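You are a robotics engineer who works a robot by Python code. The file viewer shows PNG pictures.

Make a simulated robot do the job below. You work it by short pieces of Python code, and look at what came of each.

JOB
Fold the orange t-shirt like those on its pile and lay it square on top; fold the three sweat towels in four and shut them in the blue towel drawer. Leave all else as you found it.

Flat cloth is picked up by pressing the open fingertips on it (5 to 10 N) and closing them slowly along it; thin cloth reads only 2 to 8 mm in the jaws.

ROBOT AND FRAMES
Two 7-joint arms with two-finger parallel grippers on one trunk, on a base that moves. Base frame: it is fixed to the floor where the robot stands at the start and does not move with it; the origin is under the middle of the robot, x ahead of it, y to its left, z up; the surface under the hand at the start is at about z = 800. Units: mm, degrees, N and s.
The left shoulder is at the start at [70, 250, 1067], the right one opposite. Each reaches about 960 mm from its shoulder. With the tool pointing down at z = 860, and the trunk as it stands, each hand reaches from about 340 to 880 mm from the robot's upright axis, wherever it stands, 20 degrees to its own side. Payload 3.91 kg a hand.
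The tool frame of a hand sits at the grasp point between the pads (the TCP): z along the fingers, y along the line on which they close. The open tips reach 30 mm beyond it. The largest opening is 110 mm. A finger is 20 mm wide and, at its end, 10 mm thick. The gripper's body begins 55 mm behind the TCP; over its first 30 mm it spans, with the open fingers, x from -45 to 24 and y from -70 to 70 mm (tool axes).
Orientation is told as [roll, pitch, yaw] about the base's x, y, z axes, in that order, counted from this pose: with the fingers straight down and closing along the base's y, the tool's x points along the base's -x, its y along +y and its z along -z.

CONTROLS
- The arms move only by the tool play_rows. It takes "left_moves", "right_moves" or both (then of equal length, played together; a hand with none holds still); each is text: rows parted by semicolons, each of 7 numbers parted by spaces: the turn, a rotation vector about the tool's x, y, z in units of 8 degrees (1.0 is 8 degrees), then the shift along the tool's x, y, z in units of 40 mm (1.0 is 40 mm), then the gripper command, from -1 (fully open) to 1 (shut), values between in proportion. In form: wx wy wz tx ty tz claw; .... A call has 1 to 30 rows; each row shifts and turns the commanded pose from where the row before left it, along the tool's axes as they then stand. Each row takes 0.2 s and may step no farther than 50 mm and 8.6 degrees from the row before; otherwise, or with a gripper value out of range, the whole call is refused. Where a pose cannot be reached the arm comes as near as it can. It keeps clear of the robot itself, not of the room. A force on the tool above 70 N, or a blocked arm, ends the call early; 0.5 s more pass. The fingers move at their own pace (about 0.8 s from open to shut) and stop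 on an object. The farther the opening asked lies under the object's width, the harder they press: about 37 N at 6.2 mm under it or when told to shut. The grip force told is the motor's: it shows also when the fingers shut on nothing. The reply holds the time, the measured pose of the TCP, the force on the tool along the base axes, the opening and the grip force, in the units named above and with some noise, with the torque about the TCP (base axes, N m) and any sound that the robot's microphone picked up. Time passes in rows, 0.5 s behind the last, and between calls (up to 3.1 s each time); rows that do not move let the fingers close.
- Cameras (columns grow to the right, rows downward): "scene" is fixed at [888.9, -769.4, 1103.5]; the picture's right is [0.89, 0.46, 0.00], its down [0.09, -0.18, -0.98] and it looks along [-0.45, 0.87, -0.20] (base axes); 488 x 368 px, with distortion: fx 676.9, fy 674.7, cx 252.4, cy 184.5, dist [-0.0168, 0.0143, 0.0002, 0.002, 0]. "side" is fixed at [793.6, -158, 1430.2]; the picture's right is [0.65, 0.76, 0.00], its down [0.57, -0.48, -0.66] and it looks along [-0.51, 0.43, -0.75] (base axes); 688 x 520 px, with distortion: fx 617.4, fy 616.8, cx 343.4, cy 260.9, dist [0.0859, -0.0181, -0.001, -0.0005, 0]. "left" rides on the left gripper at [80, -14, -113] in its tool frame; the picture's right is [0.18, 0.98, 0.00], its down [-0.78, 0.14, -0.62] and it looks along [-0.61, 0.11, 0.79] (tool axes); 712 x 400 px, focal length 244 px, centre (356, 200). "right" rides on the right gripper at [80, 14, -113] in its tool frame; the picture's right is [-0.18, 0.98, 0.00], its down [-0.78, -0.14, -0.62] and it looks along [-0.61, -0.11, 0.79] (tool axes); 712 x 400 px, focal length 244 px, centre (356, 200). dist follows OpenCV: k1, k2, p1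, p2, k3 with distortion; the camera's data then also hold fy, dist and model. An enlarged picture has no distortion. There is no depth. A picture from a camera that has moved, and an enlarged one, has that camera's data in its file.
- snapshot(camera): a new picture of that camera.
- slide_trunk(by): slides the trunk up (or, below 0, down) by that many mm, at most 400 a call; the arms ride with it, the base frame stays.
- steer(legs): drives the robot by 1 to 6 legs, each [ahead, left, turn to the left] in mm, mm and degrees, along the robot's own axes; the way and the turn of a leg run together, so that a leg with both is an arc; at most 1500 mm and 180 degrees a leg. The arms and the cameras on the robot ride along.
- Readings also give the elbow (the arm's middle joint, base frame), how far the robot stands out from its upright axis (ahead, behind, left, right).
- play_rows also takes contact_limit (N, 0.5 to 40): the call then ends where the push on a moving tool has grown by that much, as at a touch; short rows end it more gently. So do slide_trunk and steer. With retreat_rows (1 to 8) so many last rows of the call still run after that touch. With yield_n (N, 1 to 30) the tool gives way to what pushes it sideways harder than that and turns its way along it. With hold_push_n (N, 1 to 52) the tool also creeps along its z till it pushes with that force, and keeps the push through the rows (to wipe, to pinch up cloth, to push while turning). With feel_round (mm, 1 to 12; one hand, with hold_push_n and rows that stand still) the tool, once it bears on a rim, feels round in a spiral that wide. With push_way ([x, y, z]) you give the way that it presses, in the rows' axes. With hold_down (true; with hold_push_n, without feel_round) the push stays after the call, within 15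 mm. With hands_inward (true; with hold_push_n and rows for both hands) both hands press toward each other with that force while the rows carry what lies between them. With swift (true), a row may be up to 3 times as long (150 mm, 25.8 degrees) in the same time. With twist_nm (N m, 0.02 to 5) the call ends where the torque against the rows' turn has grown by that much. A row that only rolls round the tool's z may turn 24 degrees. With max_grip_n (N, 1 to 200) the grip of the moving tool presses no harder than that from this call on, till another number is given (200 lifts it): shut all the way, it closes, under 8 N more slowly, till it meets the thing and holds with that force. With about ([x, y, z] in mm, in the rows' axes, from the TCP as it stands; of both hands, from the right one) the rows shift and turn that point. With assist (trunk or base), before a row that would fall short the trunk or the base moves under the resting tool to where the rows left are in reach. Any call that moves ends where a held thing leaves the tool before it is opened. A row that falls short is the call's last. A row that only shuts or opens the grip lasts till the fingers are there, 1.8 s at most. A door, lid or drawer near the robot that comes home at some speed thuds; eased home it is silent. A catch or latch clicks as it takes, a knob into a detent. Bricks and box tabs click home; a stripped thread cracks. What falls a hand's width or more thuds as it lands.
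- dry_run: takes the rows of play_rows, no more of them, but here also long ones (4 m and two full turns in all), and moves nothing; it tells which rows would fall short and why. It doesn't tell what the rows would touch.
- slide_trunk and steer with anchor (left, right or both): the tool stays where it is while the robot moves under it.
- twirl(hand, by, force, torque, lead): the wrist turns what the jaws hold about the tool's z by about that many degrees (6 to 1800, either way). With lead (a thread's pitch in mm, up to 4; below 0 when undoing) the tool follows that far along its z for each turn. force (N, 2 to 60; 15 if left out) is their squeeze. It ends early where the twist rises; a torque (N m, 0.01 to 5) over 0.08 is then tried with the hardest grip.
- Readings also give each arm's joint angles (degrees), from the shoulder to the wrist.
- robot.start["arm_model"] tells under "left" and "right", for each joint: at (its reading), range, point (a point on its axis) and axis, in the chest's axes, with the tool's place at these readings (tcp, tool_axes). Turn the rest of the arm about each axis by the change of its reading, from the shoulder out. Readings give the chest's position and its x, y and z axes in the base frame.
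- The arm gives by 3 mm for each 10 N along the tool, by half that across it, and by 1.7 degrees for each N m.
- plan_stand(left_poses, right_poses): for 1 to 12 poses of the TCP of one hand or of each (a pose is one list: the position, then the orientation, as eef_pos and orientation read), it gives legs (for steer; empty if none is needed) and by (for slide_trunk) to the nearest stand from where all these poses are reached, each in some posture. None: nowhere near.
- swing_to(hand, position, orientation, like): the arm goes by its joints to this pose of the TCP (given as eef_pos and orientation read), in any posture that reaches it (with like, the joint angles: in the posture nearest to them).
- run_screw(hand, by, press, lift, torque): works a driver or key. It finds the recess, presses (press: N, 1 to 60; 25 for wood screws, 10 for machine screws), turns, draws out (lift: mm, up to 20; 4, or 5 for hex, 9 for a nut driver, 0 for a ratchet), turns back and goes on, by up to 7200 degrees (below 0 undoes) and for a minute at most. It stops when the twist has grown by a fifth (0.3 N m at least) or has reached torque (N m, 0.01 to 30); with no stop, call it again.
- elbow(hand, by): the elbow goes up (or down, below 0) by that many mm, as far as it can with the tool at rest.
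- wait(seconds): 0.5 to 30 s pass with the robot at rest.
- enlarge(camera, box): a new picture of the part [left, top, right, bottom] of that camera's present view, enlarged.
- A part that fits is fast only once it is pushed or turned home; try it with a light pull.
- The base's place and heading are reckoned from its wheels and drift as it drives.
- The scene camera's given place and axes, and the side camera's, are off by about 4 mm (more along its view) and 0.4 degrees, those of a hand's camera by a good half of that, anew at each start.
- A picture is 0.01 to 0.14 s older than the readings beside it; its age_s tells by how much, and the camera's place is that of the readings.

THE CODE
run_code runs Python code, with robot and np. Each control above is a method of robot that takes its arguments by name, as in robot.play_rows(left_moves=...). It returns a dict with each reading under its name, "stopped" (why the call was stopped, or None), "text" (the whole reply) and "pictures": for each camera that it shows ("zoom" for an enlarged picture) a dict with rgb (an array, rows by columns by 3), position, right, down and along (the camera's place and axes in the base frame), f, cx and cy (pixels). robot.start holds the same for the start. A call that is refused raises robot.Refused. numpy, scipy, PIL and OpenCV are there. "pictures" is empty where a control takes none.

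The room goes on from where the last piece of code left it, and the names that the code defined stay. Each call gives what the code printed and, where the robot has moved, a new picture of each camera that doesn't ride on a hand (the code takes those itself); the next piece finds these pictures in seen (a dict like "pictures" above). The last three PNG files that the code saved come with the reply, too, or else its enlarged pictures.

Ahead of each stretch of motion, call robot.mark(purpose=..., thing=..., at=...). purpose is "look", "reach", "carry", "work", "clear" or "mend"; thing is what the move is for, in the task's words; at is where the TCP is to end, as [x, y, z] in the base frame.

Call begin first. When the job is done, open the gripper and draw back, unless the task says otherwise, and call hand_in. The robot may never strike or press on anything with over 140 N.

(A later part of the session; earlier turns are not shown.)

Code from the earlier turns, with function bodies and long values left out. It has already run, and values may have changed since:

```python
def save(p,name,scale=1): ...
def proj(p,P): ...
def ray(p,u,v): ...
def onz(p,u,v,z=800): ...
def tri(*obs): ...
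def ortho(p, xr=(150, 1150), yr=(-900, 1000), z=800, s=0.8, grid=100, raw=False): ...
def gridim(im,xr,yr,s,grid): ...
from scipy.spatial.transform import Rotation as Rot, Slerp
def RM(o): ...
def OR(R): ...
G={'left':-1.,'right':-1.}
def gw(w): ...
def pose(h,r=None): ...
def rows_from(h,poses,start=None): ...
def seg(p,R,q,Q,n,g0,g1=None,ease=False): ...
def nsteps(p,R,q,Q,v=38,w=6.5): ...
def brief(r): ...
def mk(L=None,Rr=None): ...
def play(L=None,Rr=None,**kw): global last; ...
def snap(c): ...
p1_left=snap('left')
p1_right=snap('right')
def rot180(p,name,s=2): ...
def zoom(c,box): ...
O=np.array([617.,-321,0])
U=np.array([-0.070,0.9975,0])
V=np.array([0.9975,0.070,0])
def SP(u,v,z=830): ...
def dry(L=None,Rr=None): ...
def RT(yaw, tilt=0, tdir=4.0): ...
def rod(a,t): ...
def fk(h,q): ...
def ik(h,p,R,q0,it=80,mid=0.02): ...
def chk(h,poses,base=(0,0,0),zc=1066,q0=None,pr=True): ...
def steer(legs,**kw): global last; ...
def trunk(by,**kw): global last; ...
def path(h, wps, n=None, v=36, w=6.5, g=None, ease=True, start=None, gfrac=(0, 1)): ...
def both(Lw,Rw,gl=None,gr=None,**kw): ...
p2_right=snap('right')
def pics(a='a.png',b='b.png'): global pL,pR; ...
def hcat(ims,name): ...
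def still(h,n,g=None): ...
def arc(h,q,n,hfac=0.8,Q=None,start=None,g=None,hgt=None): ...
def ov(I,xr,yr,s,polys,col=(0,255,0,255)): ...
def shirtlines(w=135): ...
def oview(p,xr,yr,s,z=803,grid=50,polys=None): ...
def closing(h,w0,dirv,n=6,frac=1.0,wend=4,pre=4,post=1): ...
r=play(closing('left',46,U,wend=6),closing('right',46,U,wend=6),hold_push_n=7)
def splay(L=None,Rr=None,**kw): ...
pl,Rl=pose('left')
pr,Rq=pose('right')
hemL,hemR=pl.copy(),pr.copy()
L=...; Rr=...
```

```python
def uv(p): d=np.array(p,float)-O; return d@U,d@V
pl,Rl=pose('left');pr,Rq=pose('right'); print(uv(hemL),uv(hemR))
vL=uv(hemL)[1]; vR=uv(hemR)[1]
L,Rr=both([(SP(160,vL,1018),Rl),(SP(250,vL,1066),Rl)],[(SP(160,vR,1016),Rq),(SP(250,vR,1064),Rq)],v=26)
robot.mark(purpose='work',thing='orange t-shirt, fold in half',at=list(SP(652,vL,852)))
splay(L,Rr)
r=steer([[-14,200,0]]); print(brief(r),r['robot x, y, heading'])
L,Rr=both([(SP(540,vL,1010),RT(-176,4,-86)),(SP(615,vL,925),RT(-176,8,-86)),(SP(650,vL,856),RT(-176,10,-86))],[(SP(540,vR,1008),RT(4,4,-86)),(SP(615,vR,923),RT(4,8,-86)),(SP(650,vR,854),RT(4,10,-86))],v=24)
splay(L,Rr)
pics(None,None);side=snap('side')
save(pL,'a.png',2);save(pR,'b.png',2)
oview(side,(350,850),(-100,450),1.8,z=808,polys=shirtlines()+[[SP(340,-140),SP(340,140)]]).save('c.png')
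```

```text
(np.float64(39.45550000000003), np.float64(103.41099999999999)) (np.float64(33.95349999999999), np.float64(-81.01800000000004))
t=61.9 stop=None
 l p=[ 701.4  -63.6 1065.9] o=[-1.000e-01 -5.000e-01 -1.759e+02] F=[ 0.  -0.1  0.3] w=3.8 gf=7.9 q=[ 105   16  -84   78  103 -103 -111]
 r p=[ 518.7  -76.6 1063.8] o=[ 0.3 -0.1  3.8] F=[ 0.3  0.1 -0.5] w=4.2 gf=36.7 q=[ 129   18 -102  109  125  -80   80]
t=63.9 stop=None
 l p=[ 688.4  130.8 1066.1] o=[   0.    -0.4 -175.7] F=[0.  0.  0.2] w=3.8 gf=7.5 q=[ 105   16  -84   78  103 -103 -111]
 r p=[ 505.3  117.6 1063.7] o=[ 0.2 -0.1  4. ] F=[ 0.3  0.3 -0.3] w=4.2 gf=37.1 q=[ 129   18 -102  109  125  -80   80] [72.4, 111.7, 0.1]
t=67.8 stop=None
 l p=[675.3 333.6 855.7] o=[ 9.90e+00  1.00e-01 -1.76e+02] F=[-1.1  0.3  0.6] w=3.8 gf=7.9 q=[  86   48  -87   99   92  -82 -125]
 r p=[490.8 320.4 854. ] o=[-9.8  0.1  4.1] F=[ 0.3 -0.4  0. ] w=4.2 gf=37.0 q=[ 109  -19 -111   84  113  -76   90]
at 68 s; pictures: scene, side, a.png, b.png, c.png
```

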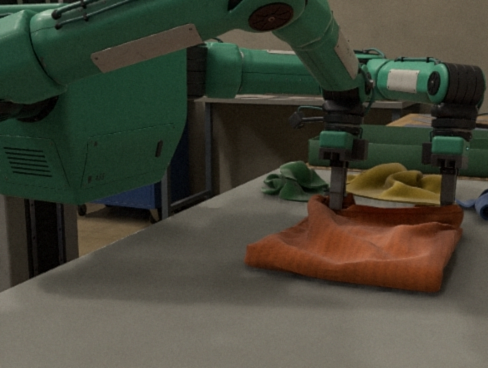

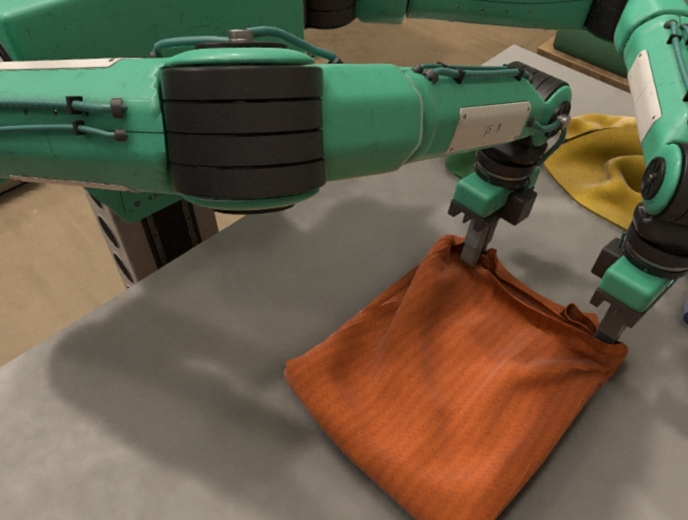

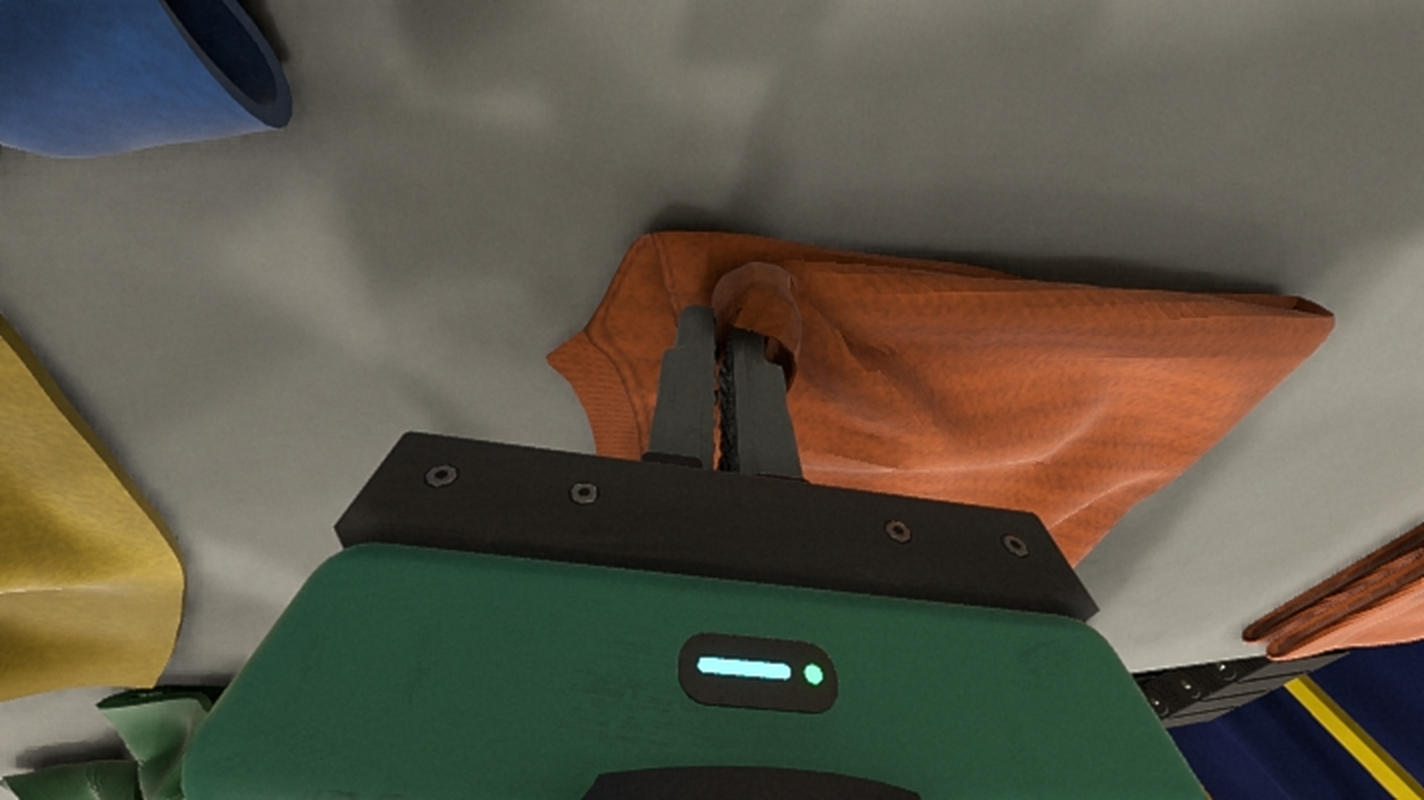

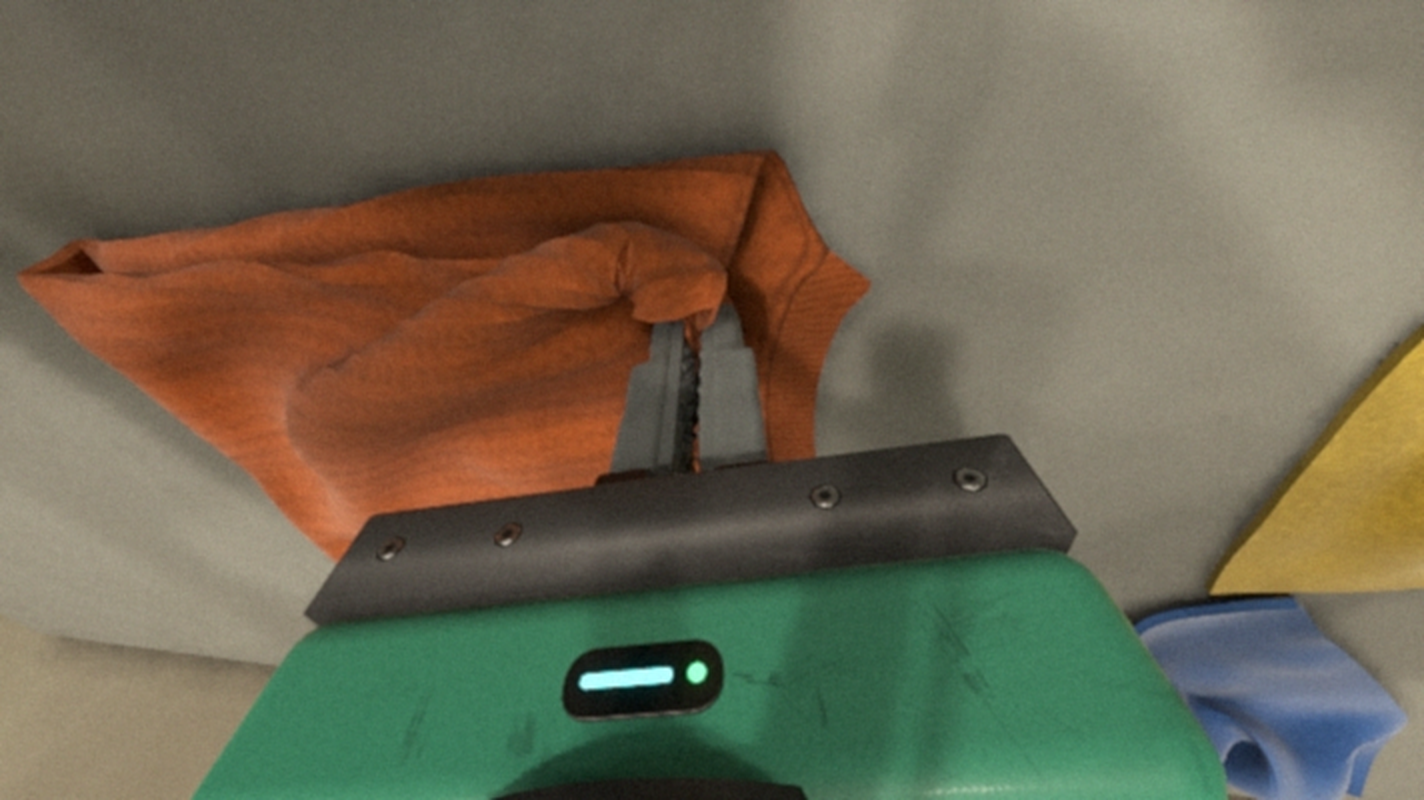

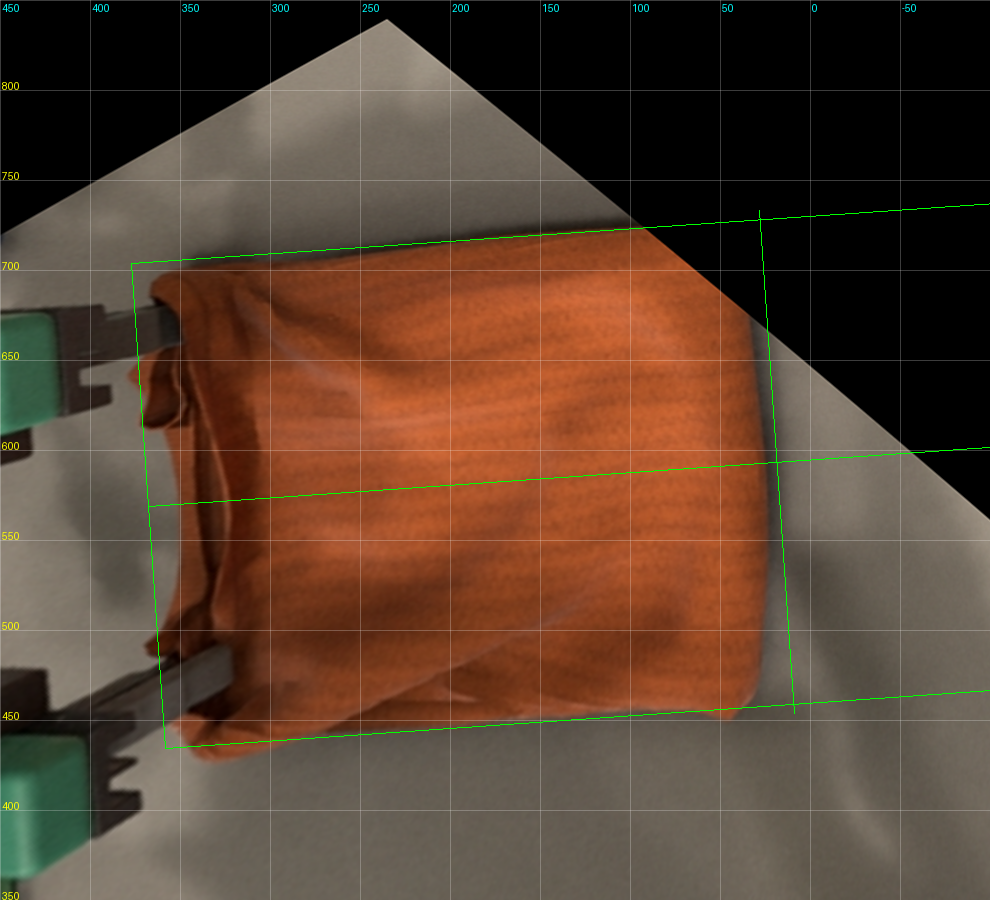

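```python
def brush(h,dirv,steps,Q=None):
    p,R=pose(h); dirv=np.array(dirv,float); n=len(steps); sl=Slerp([0,1],Rot.from_matrix([R,R if Q is None else Q]))
    return [(p+dirv*d+np.array([0,0,z]),sl((i+1)/n).as_matrix(),G[h] if w is None else gw(w)) for i,(d,z,w) in enumerate(steps)]
st=[(-5,-4,None),(-9,-7,None),(-9,-7,20),(-2,-6,36),(12,-7,36),(28,-8,36),(44,-8,36),(56,-2,36),(62,20,40),(56,52,48),(36,84,56)]
robot.mark(purpose='clear',thing='orange t-shirt',at=list(pose('left')[0]+U*36+[0,0,84]))
L,Rr=brush('left',U,st,RT(-176)),brush('right',U,st,RT(4,15,94))
splay(L,Rr)
pics(None,None);side=snap('side')
save(pL,'a.png',2);save(pR,'b.png',2); save(zoom('scene',[220,160,488,320]),'c.png',2.5)
```

```text
t=70.6 stop=None
 l p=[673.2 369.6 940.7] o=[-1.00e-01  0.00e+00 -1.76e+02] F=[-0.2 -0.4  0.5] w=56.0 gf=0.0 q=[  95   48  -87   98   94  -96 -125]
 r p=[488.5 356.6 938.5] o=[14.7  0.   3.9] F=[-0.1  0.2  0.5] w=56.3 gf=0.1 q=[ 111  -10 -100   91  110  -62   92]
at 71 s; pictures: scene, side, a.png, b.png, c.png
```

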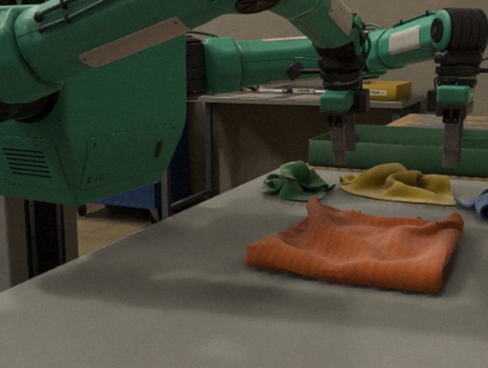

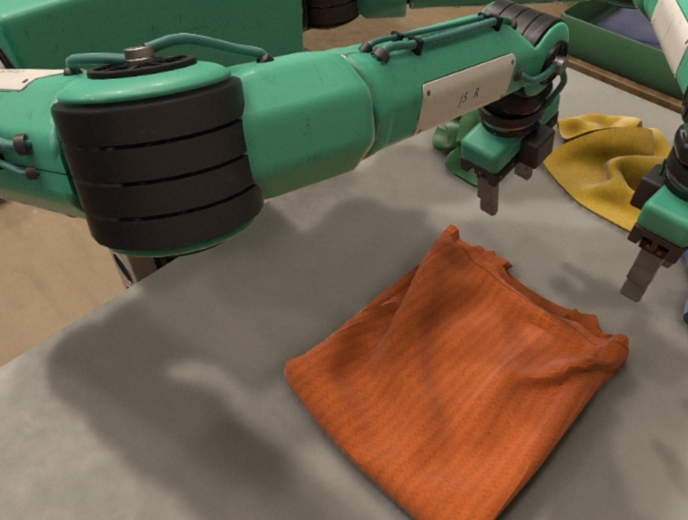

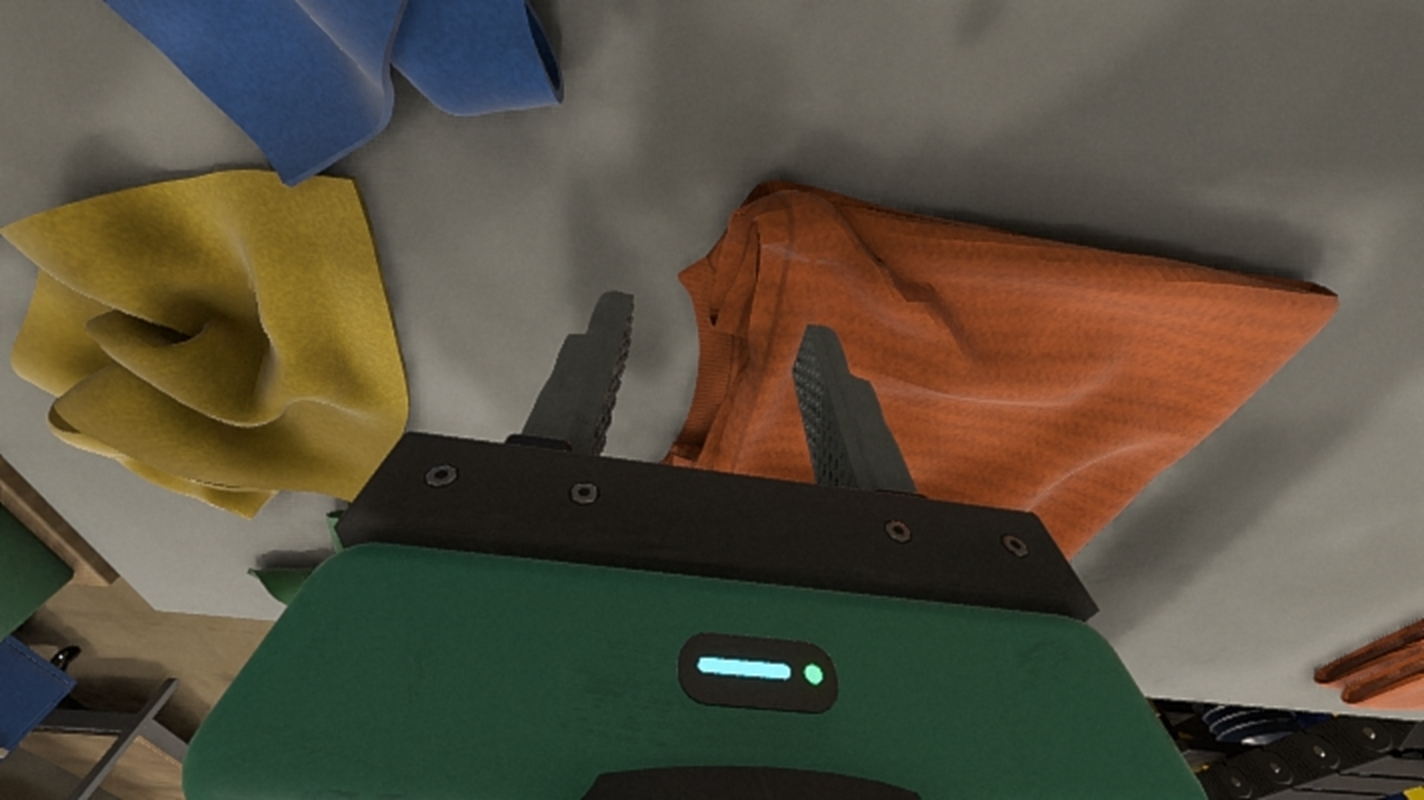

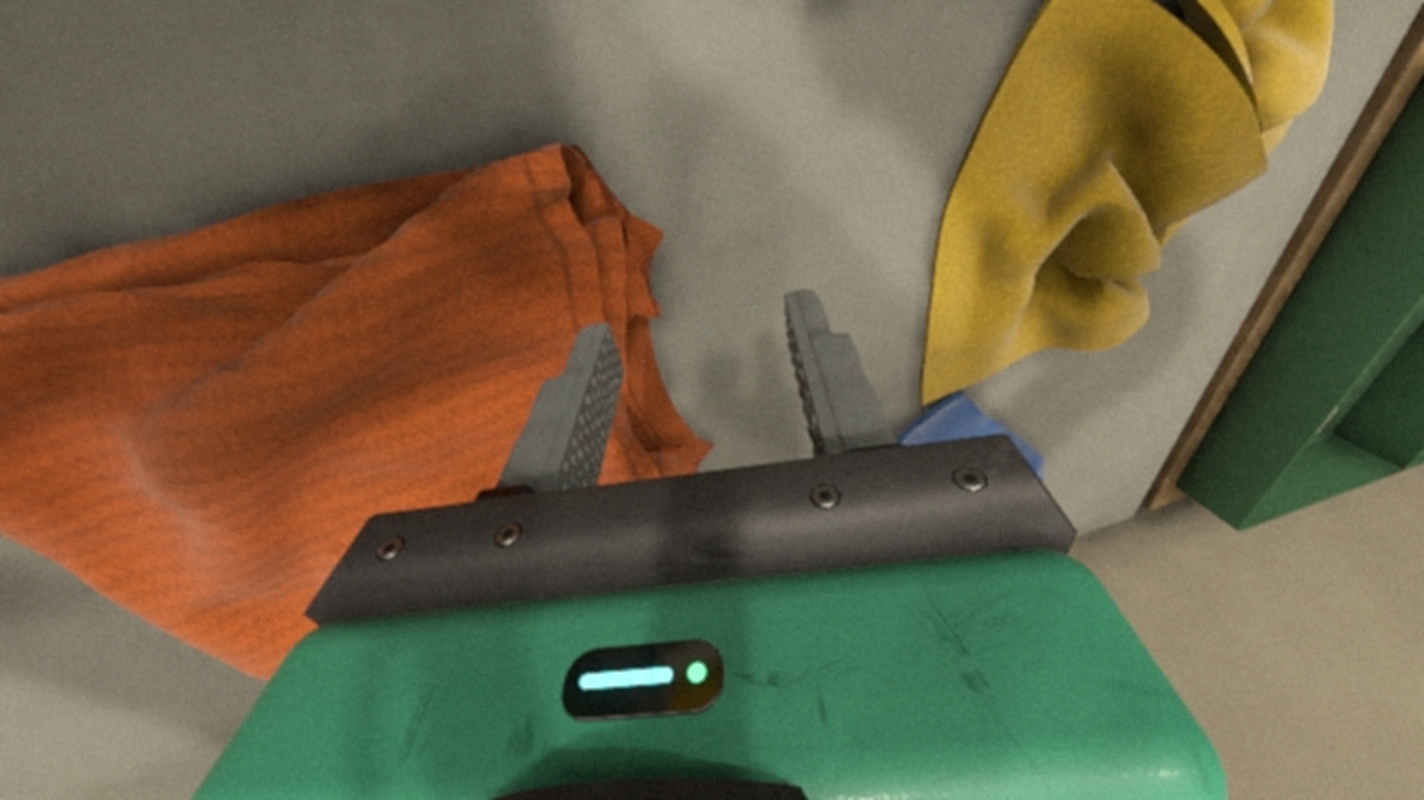

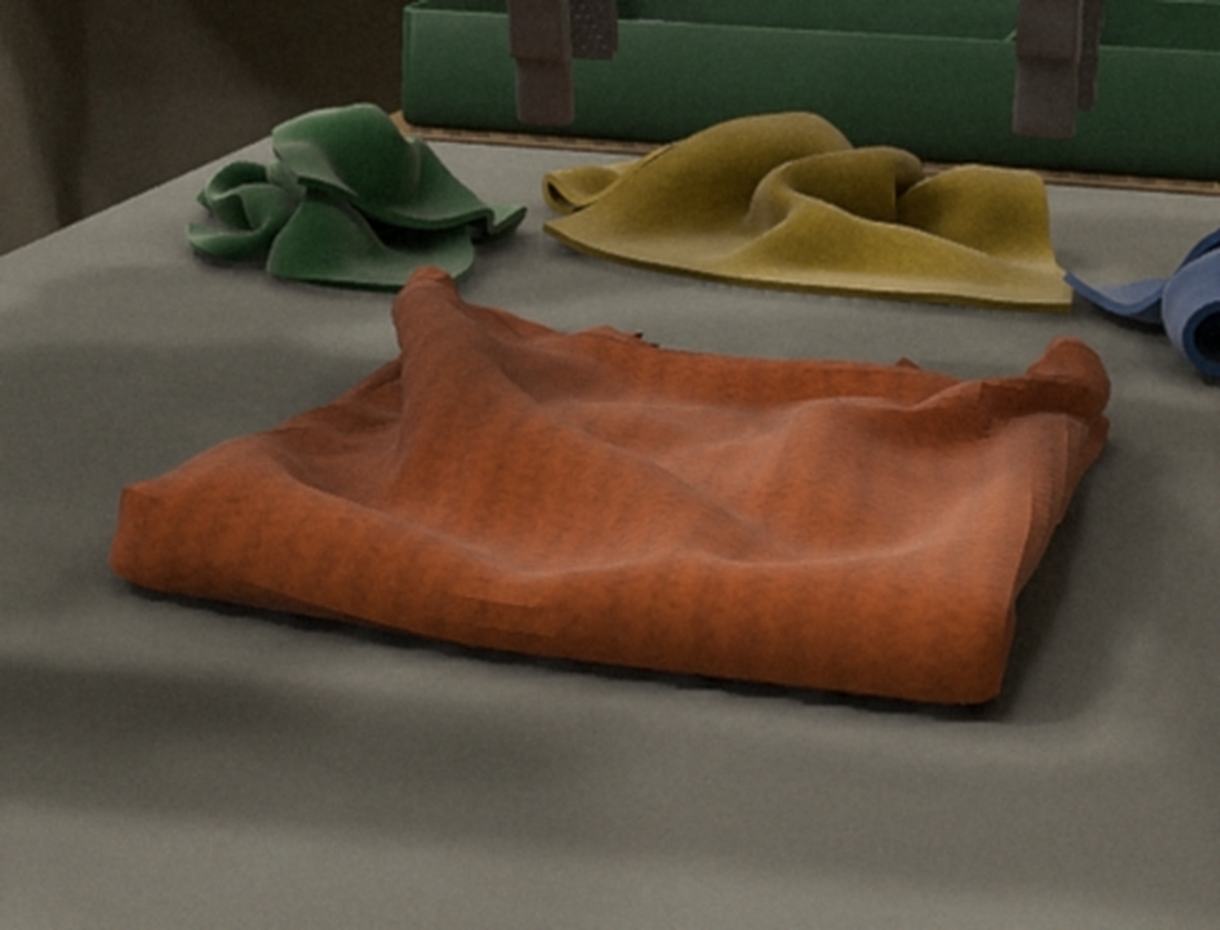

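```python
def camfrom(h,p,o):
    ref=p1_left if h=='left' else p1_right
    pr_,orf=([558.2,298.8,1201.4],[0.1,0.2,-0.1]) if h=='left' else ([378.3,-400.9,1200.3],[0.1,0.1,-0.3])
    T=RM(o)@RM(orf).T
    return dict(position=np.array(p)+T@(ref['position']-pr_),right=T@ref['right'],down=T@ref['down'],along=T@ref['along'],f=243.9,cx=356.,cy=200.)
cA=camfrom('left',[241.6,175.4,889.7],[0.1,0,-90]); cB=camfrom('left',[255,177.4,831.1],[-0.2,-0.2,-90.1]); cC=camfrom('left',[464,191.2,923.3],[-0.2,0,-86.2])
for nm,u,v in [('wood1',533,365),('wood2',215,463),('black edge',150,472),('black edge2',350,487)]:
    print(nm,onz(cA,u/2,v/2,0),onz(cA,u/2,v/2,60),onz(cA,u/2,v/2,200))
print(tri((cA,533/2,365/2),(cB,522/2,377/2)),tri((cA,215/2,463/2),(cB,200/2,475/2)),tri((cA,265/2,590/2),(cB,250/2,607/2)))
for u,v in [(410,0),(490,150),(540,127),(225,405),(260,50)]:
    print(onz(p2_right,u/2,v/2,0),onz(p2_right,u/2,v/2,100),onz(p2_right,u/2,v/2,400))
print('bolt',tri((p1_right,95/2,44/2),(p2_right,58/2,105/2)),tri((p1_right,400/2,33/2),(p2_right,427/2,99/2)))
save(zoom('left',[500,280,712,400]),'a.png',2)
ortho(p2_right,xr=(-400,1100),yr=(-2000,0),z=0,s=0.5,grid=200).save('b.png')
oview(side,(350,850),(-100,450),1.8,z=815,polys=shirtlines()+[[SP(340,-140),SP(340,140)]]).save('c.png')
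```

```text
wood1 [ -86.5738038  -487.32486026    0.        ] [ -67.87557227 -442.89550822   60.        ] [ -24.24636534 -339.22702014  200.        ]
wood2 [-1007.79772292  -999.60255895     0.        ] [-934.01994431 -924.54436301   60.        ] [-761.8717942  -749.40857247  200.        ]
black edge [-1211.92584346 -1074.08599822     0.        ] [-1125.94334003  -994.5744723     60.        ] [-925.31749869 -809.04757847  200.        ]
black edge2 [-6.51549809e+02 -1.04042033e+03  1.13686838e-13] [-599.0719264  -962.92166072   60.        ] [-476.62353383 -782.0914272   200.        ]
(array([ -79.1240325 , -467.1363788 ,   26.24671071]), [1.0165003580081997, 1.0165003580081662]) (array([-1046.96018491, -1040.2651702 ,   -32.09854564]), [0.5797700687875558, 0.5797700687875065]) (array([ -772.68376053, -1200.47434758,   257.78723898]), [1.088869895218099, 1.0888698952180753])
[  42.37513269 -994.0110488     0.        ] [  53.49575315 -947.6542558   100.        ] [  86.85761455 -808.58387682  400.        ]
[ 336.09034643 -958.80698329    0.        ] [ 324.8428903  -915.13117922  100.        ] [ 291.10052191 -784.103767    400.        ]
[ 311.27302668 -819.69063912    0.        ] [ 301.91554997 -786.60933236  100.        ] [ 273.84311984 -687.36541207  400.        ]
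[  911.46588792 -2210.38067605     0.        ] [  856.40032643 -2071.39044864   100.        ] [  691.20364196 -1654.41976643   400.        ]
[   60.97497009 -1362.78698922     0.        ] [   70.67910762 -1288.34582029   100.        ] [   99.79152021 -1065.0223135    400.        ]
bolt (array([ 175.88369829, -965.06209356,  775.33546193]), [43.44112260136454, 43.44112260136439]) (array([ 208.31015357, -974.61470741,  149.57384536]), [2.0967801483901853, 2.096780148390096])
at 71 s; pictures: a.png, b.png, c.png
```

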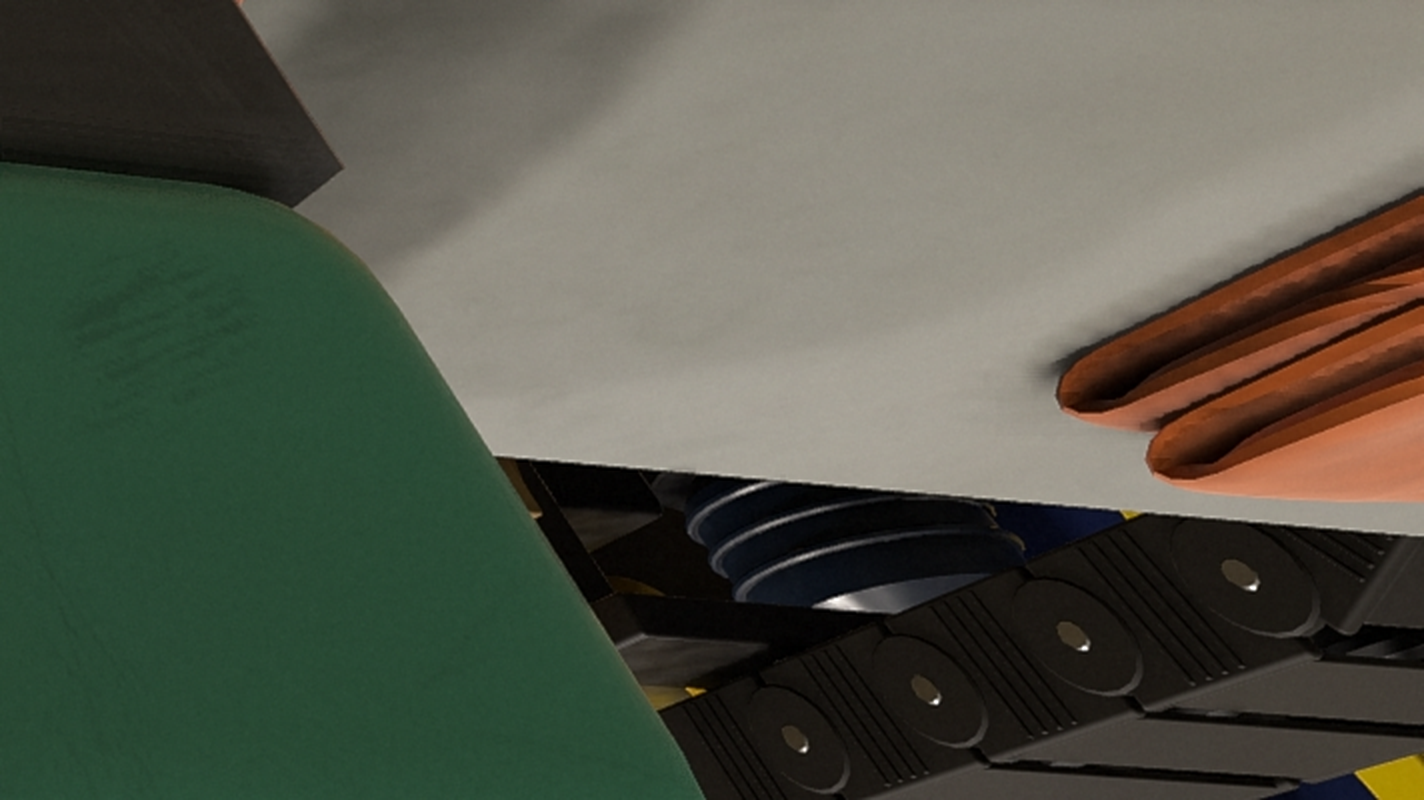

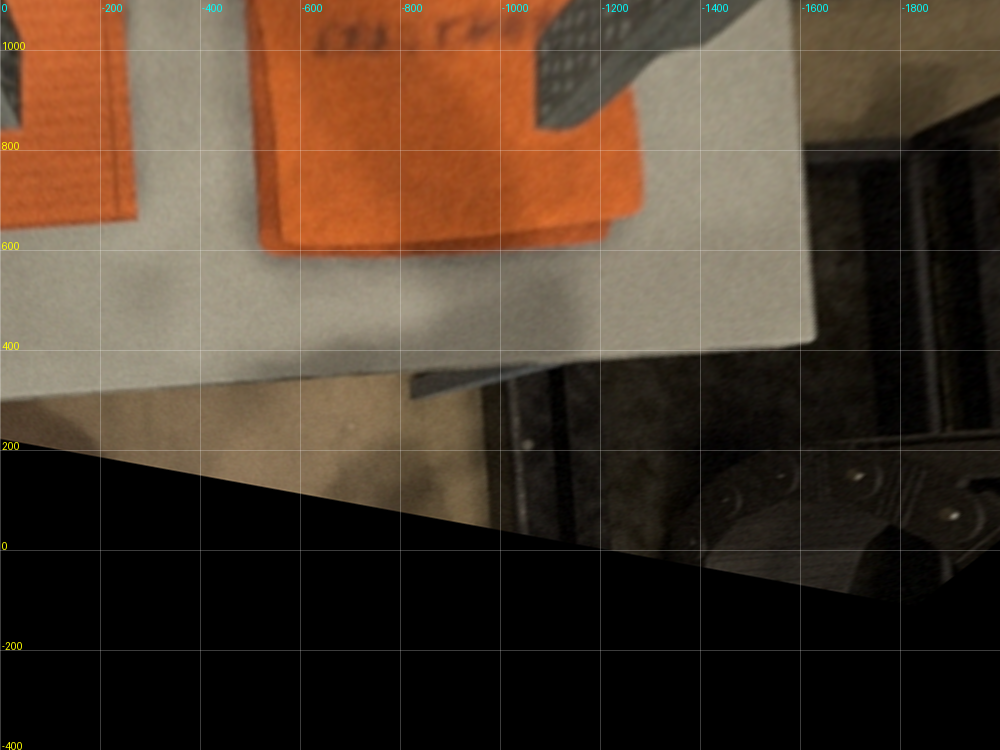

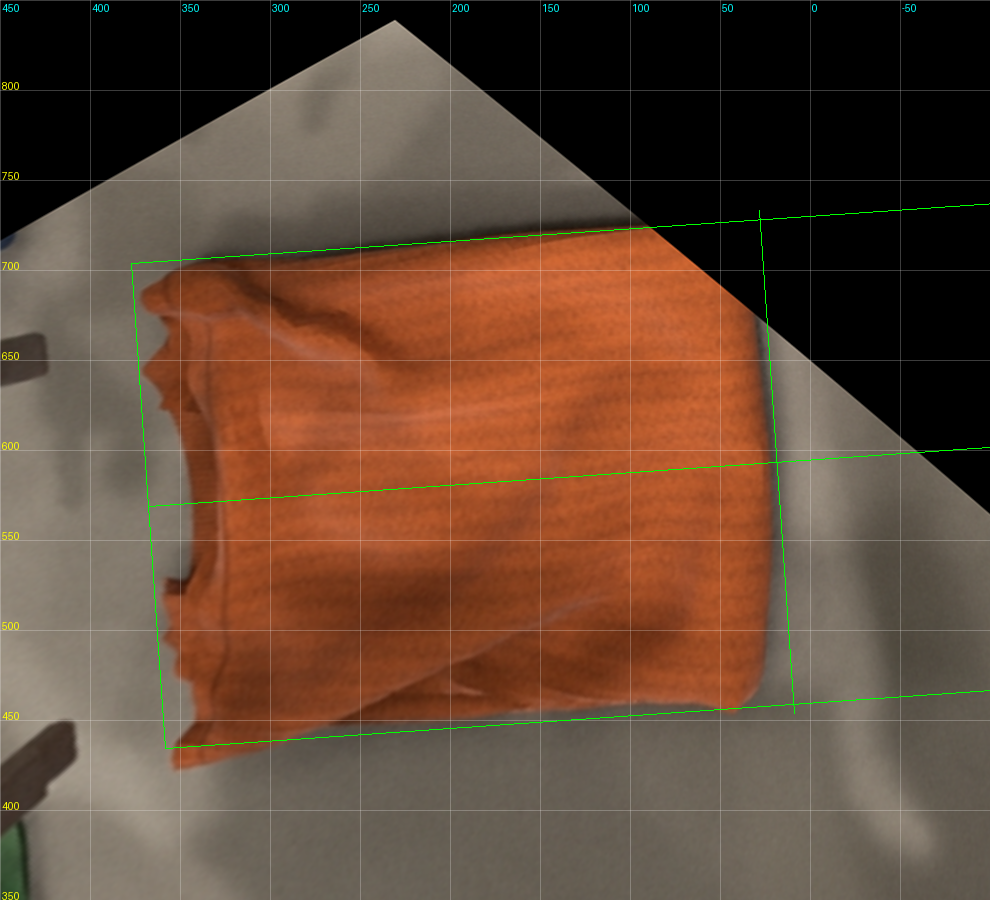

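```python
print(ray(cC,310/2,497/2),cC['position']); 
for z in [0,200,400,600]: print(z,onz(cC,310/2,497/2,z),onz(cC,225/2,620/2,z),onz(cA,500/2,440/2,z))
PC=np.array([515.,-567,0]); a=np.radians(4.8); PU=np.array([np.cos(a),np.sin(a),0]); PV=np.array([-np.sin(a),np.cos(a),0])
def PP(a,b,z): return PC+a*PU+b*PV+np.array([0,0,z])
for zc in [1066,1186]:
  for base in [(40,-130,-25),(50,-140,-18)]:
    print(zc,base)
    chk('left',[(np.array([574,-447,1230.]),RT(-176-25)),(PP(100,130,1230),RT(-130)),(PP(185,92,1215),RT(-85,10)),(PP(20,92,1030),RT(-85,20)),(PP(-145,92,880),RT(-85,20)),(PP(-200,92,880),RT(-85,20))],base,zc,q0=[100,20,-85,80,100,-100,-110])
    chk('right',[(np.array([401,-380,1230.]),RT(4-25)),(PP(20,-20,1230),RT(50)),(PP(185,-92,1215),RT(95,10)),(PP(20,-92,1030),RT(95,20)),(PP(-145,-92,880),RT(95,20))],base,zc,q0=[129,18,-102,109,125,-80,80])
```

```text
[-0.46797016 -0.72476798 -0.50568301] [ 443.8627029   270.41054039 1037.19942737]
0 [ -515.98441684 -1216.15102695     0.        ] [-1057.06467415 -2153.39626717     0.        ] [-1.88250143e+02 -7.61181304e+02  1.13686838e-13]
200 [-330.90002624 -929.50189697  200.        ] [ -767.64542894 -1686.02099803   200.        ] [-105.65876844 -558.5043017   200.        ]
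400 [-145.81563564 -642.852767    400.        ] [ -478.22618372 -1218.6457289    400.        ] [ -23.06739423 -355.82729949  400.        ]
600 [  39.26875496 -356.20363702  600.        ] [-188.8069385  -751.27045977  600.        ] [  59.52397998 -153.15029728  600.        ]
1066 (40, -130, -25)
   l [ 574. -447. 1230.] q [ 130   -4 -107   46  132 -104 -126] err 0 0 margin 11 j6 elbow [ 467. -108. 1316.]
   l [ 604. -429. 1230.] q [ 133   -4 -119   45  141 -101  -62] err 0 0 margin 14 j6 elbow [ 457. -100. 1331.]
   l [ 692. -460. 1215.] q [ 119  -20 -123    6  127 -108  -36] err 1 0 margin 3 j2 elbow [ 441. -207. 1241.]
   l [ 527. -474. 1030.] q [ 126   -5 -115   79  112  -78   15] err 0 0 margin 18 j2 elbow [ 479. -118. 1295.]
   l [ 363. -487.  880.] q [ 107  -15 -105   91   92  -84   44] err 0 0 margin 8 j2 elbow [ 488. -197. 1178.]
   l [ 308. -492.  880.] q [101 -19 -99  92  87 -92  50] err 0 0 margin 4 j2 elbow [ 478. -220. 1135.]
   r [ 401. -380. 1230.] q [ 146   26 -106   98  141  -95   63] err 0 0 margin 20 j6 elbow [ 119. -615. 1371.]
   r [ 537. -585. 1230.] q [ 138   22 -124   63  134 -100  -43] err 0 0 margin 15 j6 elbow [ 176. -617. 1339.]
   r [ 707. -643. 1215.] q [ 119    4 -118   18  127  -99 -106] err 30 2 margin 16 j6 elbow [ 312. -544. 1254.]
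   r [ 543. -657. 1030.] q [ 125   43 -122   90  112  -65  -81] err 0 0 margin 25 j3 elbow [ 115. -730. 1234.]
   r [ 378. -671.  880.] q [ 116   71 -122  118   88  -61  -73] err 0 0 margin 25 j3 elbow [ -36. -781. 1122.]
1066 (50, -140, -18)
   l [ 574. -447. 1230.] q [ 129  -12 -103   40  131 -106 -129] err 0 0 margin 9 j6 elbow [ 448. -117. 1306.]
   l [ 604. -429. 1230.] q [ 131  -12 -115   38  140 -104  -65] err 0 0 margin 11 j2 elbow [ 442. -112. 1317.]
   l [ 692. -460. 1215.] q [ 124  -19 -121   16  132 -103  -32] err 29 3 margin 4 j2 elbow [ 447. -162. 1265.]
   l [ 527. -474. 1030.] q [ 126  -11 -111   76  112  -79   12] err 0 0 margin 12 j2 elbow [ 466. -116. 1288.]
   l [ 363. -487.  880.] q [ 105  -21 -102   89   89  -86   42] err 0 0 margin 2 j2 elbow [ 482. -186. 1157.]
   l [ 308. -492.  880.] q [ 99 -23 -96  90  84 -95  47] err 16 2 margin 0 j2 elbow [ 477. -201. 1119.]
   r [ 401. -380. 1230.] q [ 148   33 -106  104  141  -97   70] err 0 0 margin 18 j6 elbow [ 153. -648. 1358.]
   r [ 537. -585. 1230.] q [ 143   32 -125   74  131 -101  -36] err 0 0 margin 14 j6 elbow [ 183. -657. 1337.]
   r [ 707. -643. 1215.] q [ 123   13 -123   25  128  -99 -104] err 0 0 margin 16 j6 elbow [ 336. -572. 1270.]
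   r [ 543. -657. 1030.] q [ 129   55 -122   99  106  -69  -75] err 0 0 margin 25 j3 elbow [ 122. -764. 1210.]
   r [ 378. -671.  880.] q [ 119   85 -122  125   84  -67  -72] err 0 0 margin 19 j4 elbow [ -37. -793. 1082.]
1186 (40, -130, -25)
   l [ 574. -447. 1230.] q [ 119    3 -100   64  120  -95 -116] err 0 0 margin 20 j6 elbow [ 526.  -82. 1378.]
   l [ 604. -429. 1230.] q [ 124    3 -112   63  129  -90  -52] err 0 0 margin 25 j6 elbow [ 514.  -70. 1405.]
   l [ 692. -460. 1215.] q [ 119   -5 -117   44  121  -89  -18] err 0 0 margin 18 j2 elbow [ 504. -127. 1373.]
   l [ 527. -474. 1030.] q [ 114   -5 -116   83  100  -74   23] err 0 0 margin 18 j2 elbow [ 516. -136. 1341.]
   l [ 363. -487.  880.] q [  88  -15 -108   88   74  -87   46] err 0 0 margin 8 j2 elbow [ 502. -203. 1168.]
   l [ 308. -492.  880.] q [  82  -19 -103   89   69  -94   50] err 0 0 margin 4 j2 elbow [ 480. -221. 1130.]
   r [ 401. -380. 1230.] q [ 132   30 -101  111  128  -88   73] err 0 0 margin 27 j6 elbow [ 161. -663. 1424.]
   r [ 537. -585. 1230.] q [ 125   31 -112   78  119  -94  -32] err 0 0 margin 21 j6 elbow [ 181. -682. 1383.]
   r [ 707. -643. 1215.] q [ 110    9 -107   27  114  -92 -102] err 0 0 margin 23 j6 elbow [ 319. -582. 1320.]
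   r [ 543. -657. 1030.] q [ 110   47 -115   94   97  -60  -75] err 0 0 margin 32 j3 elbow [ 126. -754. 1275.]
   r [ 378. -671.  880.] q [  99   68 -122  115   75  -49  -68] err 0 0 margin 25 j3 elbow [ -10. -786. 1202.]
1186 (50, -140, -18)
   l [ 574. -447. 1230.] q [ 118   -5  -98   60  120  -95 -119] err 0 0 margin 18 j2 elbow [ 507.  -85. 1375.]
   l [ 604. -429. 1230.] q [ 122   -4 -107   58  127  -92  -54] err 0 0 margin 19 j2 elbow [ 499.  -74. 1395.]
   l [ 692. -460. 1215.] q [ 117  -13 -111   36  118  -92  -21] err 0 0 margin 10 j2 elbow [ 488. -137. 1353.]
   l [ 527. -474. 1030.] q [ 109  -11 -109   80   94  -79   21] err 0 0 margin 12 j2 elbow [ 515. -126. 1312.]
   l [ 363. -487.  880.] q [  82  -20 -103   86   68  -92   41] err 0 0 margin 3 j2 elbow [ 491. -184. 1131.]
   l [ 308. -492.  880.] q [  77  -23 -101   86   64  -98   45] err 12 1 margin 0 j2 elbow [ 472. -198. 1102.]
   r [ 401. -380. 1230.] q [ 135   37 -103  118  129  -88   79] err 0 0 margin 26 j4 elbow [ 192. -686. 1419.]
   r [ 537. -585. 1230.] q [ 130   41 -115   88  119  -95  -27] err 0 0 margin 20 j6 elbow [ 192. -714. 1380.]
   r [ 707. -643. 1215.] q [ 115   26 -108   50  111  -89  -91] err 0 0 margin 26 j6 elbow [ 310. -653. 1335.]
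   r [ 543. -657. 1030.] q [ 112   59 -116  103   93  -62  -71] err 0 0 margin 31 j3 elbow [ 132. -781. 1263.]
   r [ 378. -671.  880.] q [  99   82 -122  122   70  -52  -67] err 0 0 margin 22 j4 elbow [ -12. -797. 1188.]
at 71 s; pictures: none, as the robot has not moved
```

```python
robot.mark(purpose='reach',thing='folded orange t-shirt, fold end',at=list(SP(368,94,840)))
L,Rr=both([(SP(520,98,945),RT(-176,4,94)),(SP(368,94,900),RT(-176,8,94))],[(SP(520,-86,945),RT(4,10,94)),(SP(368,-90,900),RT(4,8,94))],gw(58),gw(58))
splay(L,Rr)
pics(None,None);side=snap('side')
fl=[[SP(350,-140),SP(350,140)]]
hcat([oview(pL,(620,780),(-40,120),3.5,z=815,grid=20,polys=shirtlines()+fl),oview(pR,(420,580),(-40,120),3.5,z=815,grid=20,polys=shirtlines()+fl)],'a.png')
save(pL,'b.png',2);save(pR,'c.png',2)
```

```text
t=73.8 stop=None
 l p=[685.1  51.7 900.7] o=[-7.800e+00 -1.000e-01 -1.759e+02] F=[ 0.1 -0.6 -0.6] w=56.0 gf=0.0 q=[  94    4  -92   74   92  -97 -106]
 r p=[501.   39.5 898.6] o=[8.1 0.  4. ] F=[-0.2  0.3  0.4] w=56.3 gf=0.0 q=[ 113   32 -111  125  102  -64   83]
at 74 s; pictures: scene, side, a.png, b.png, c.png
```

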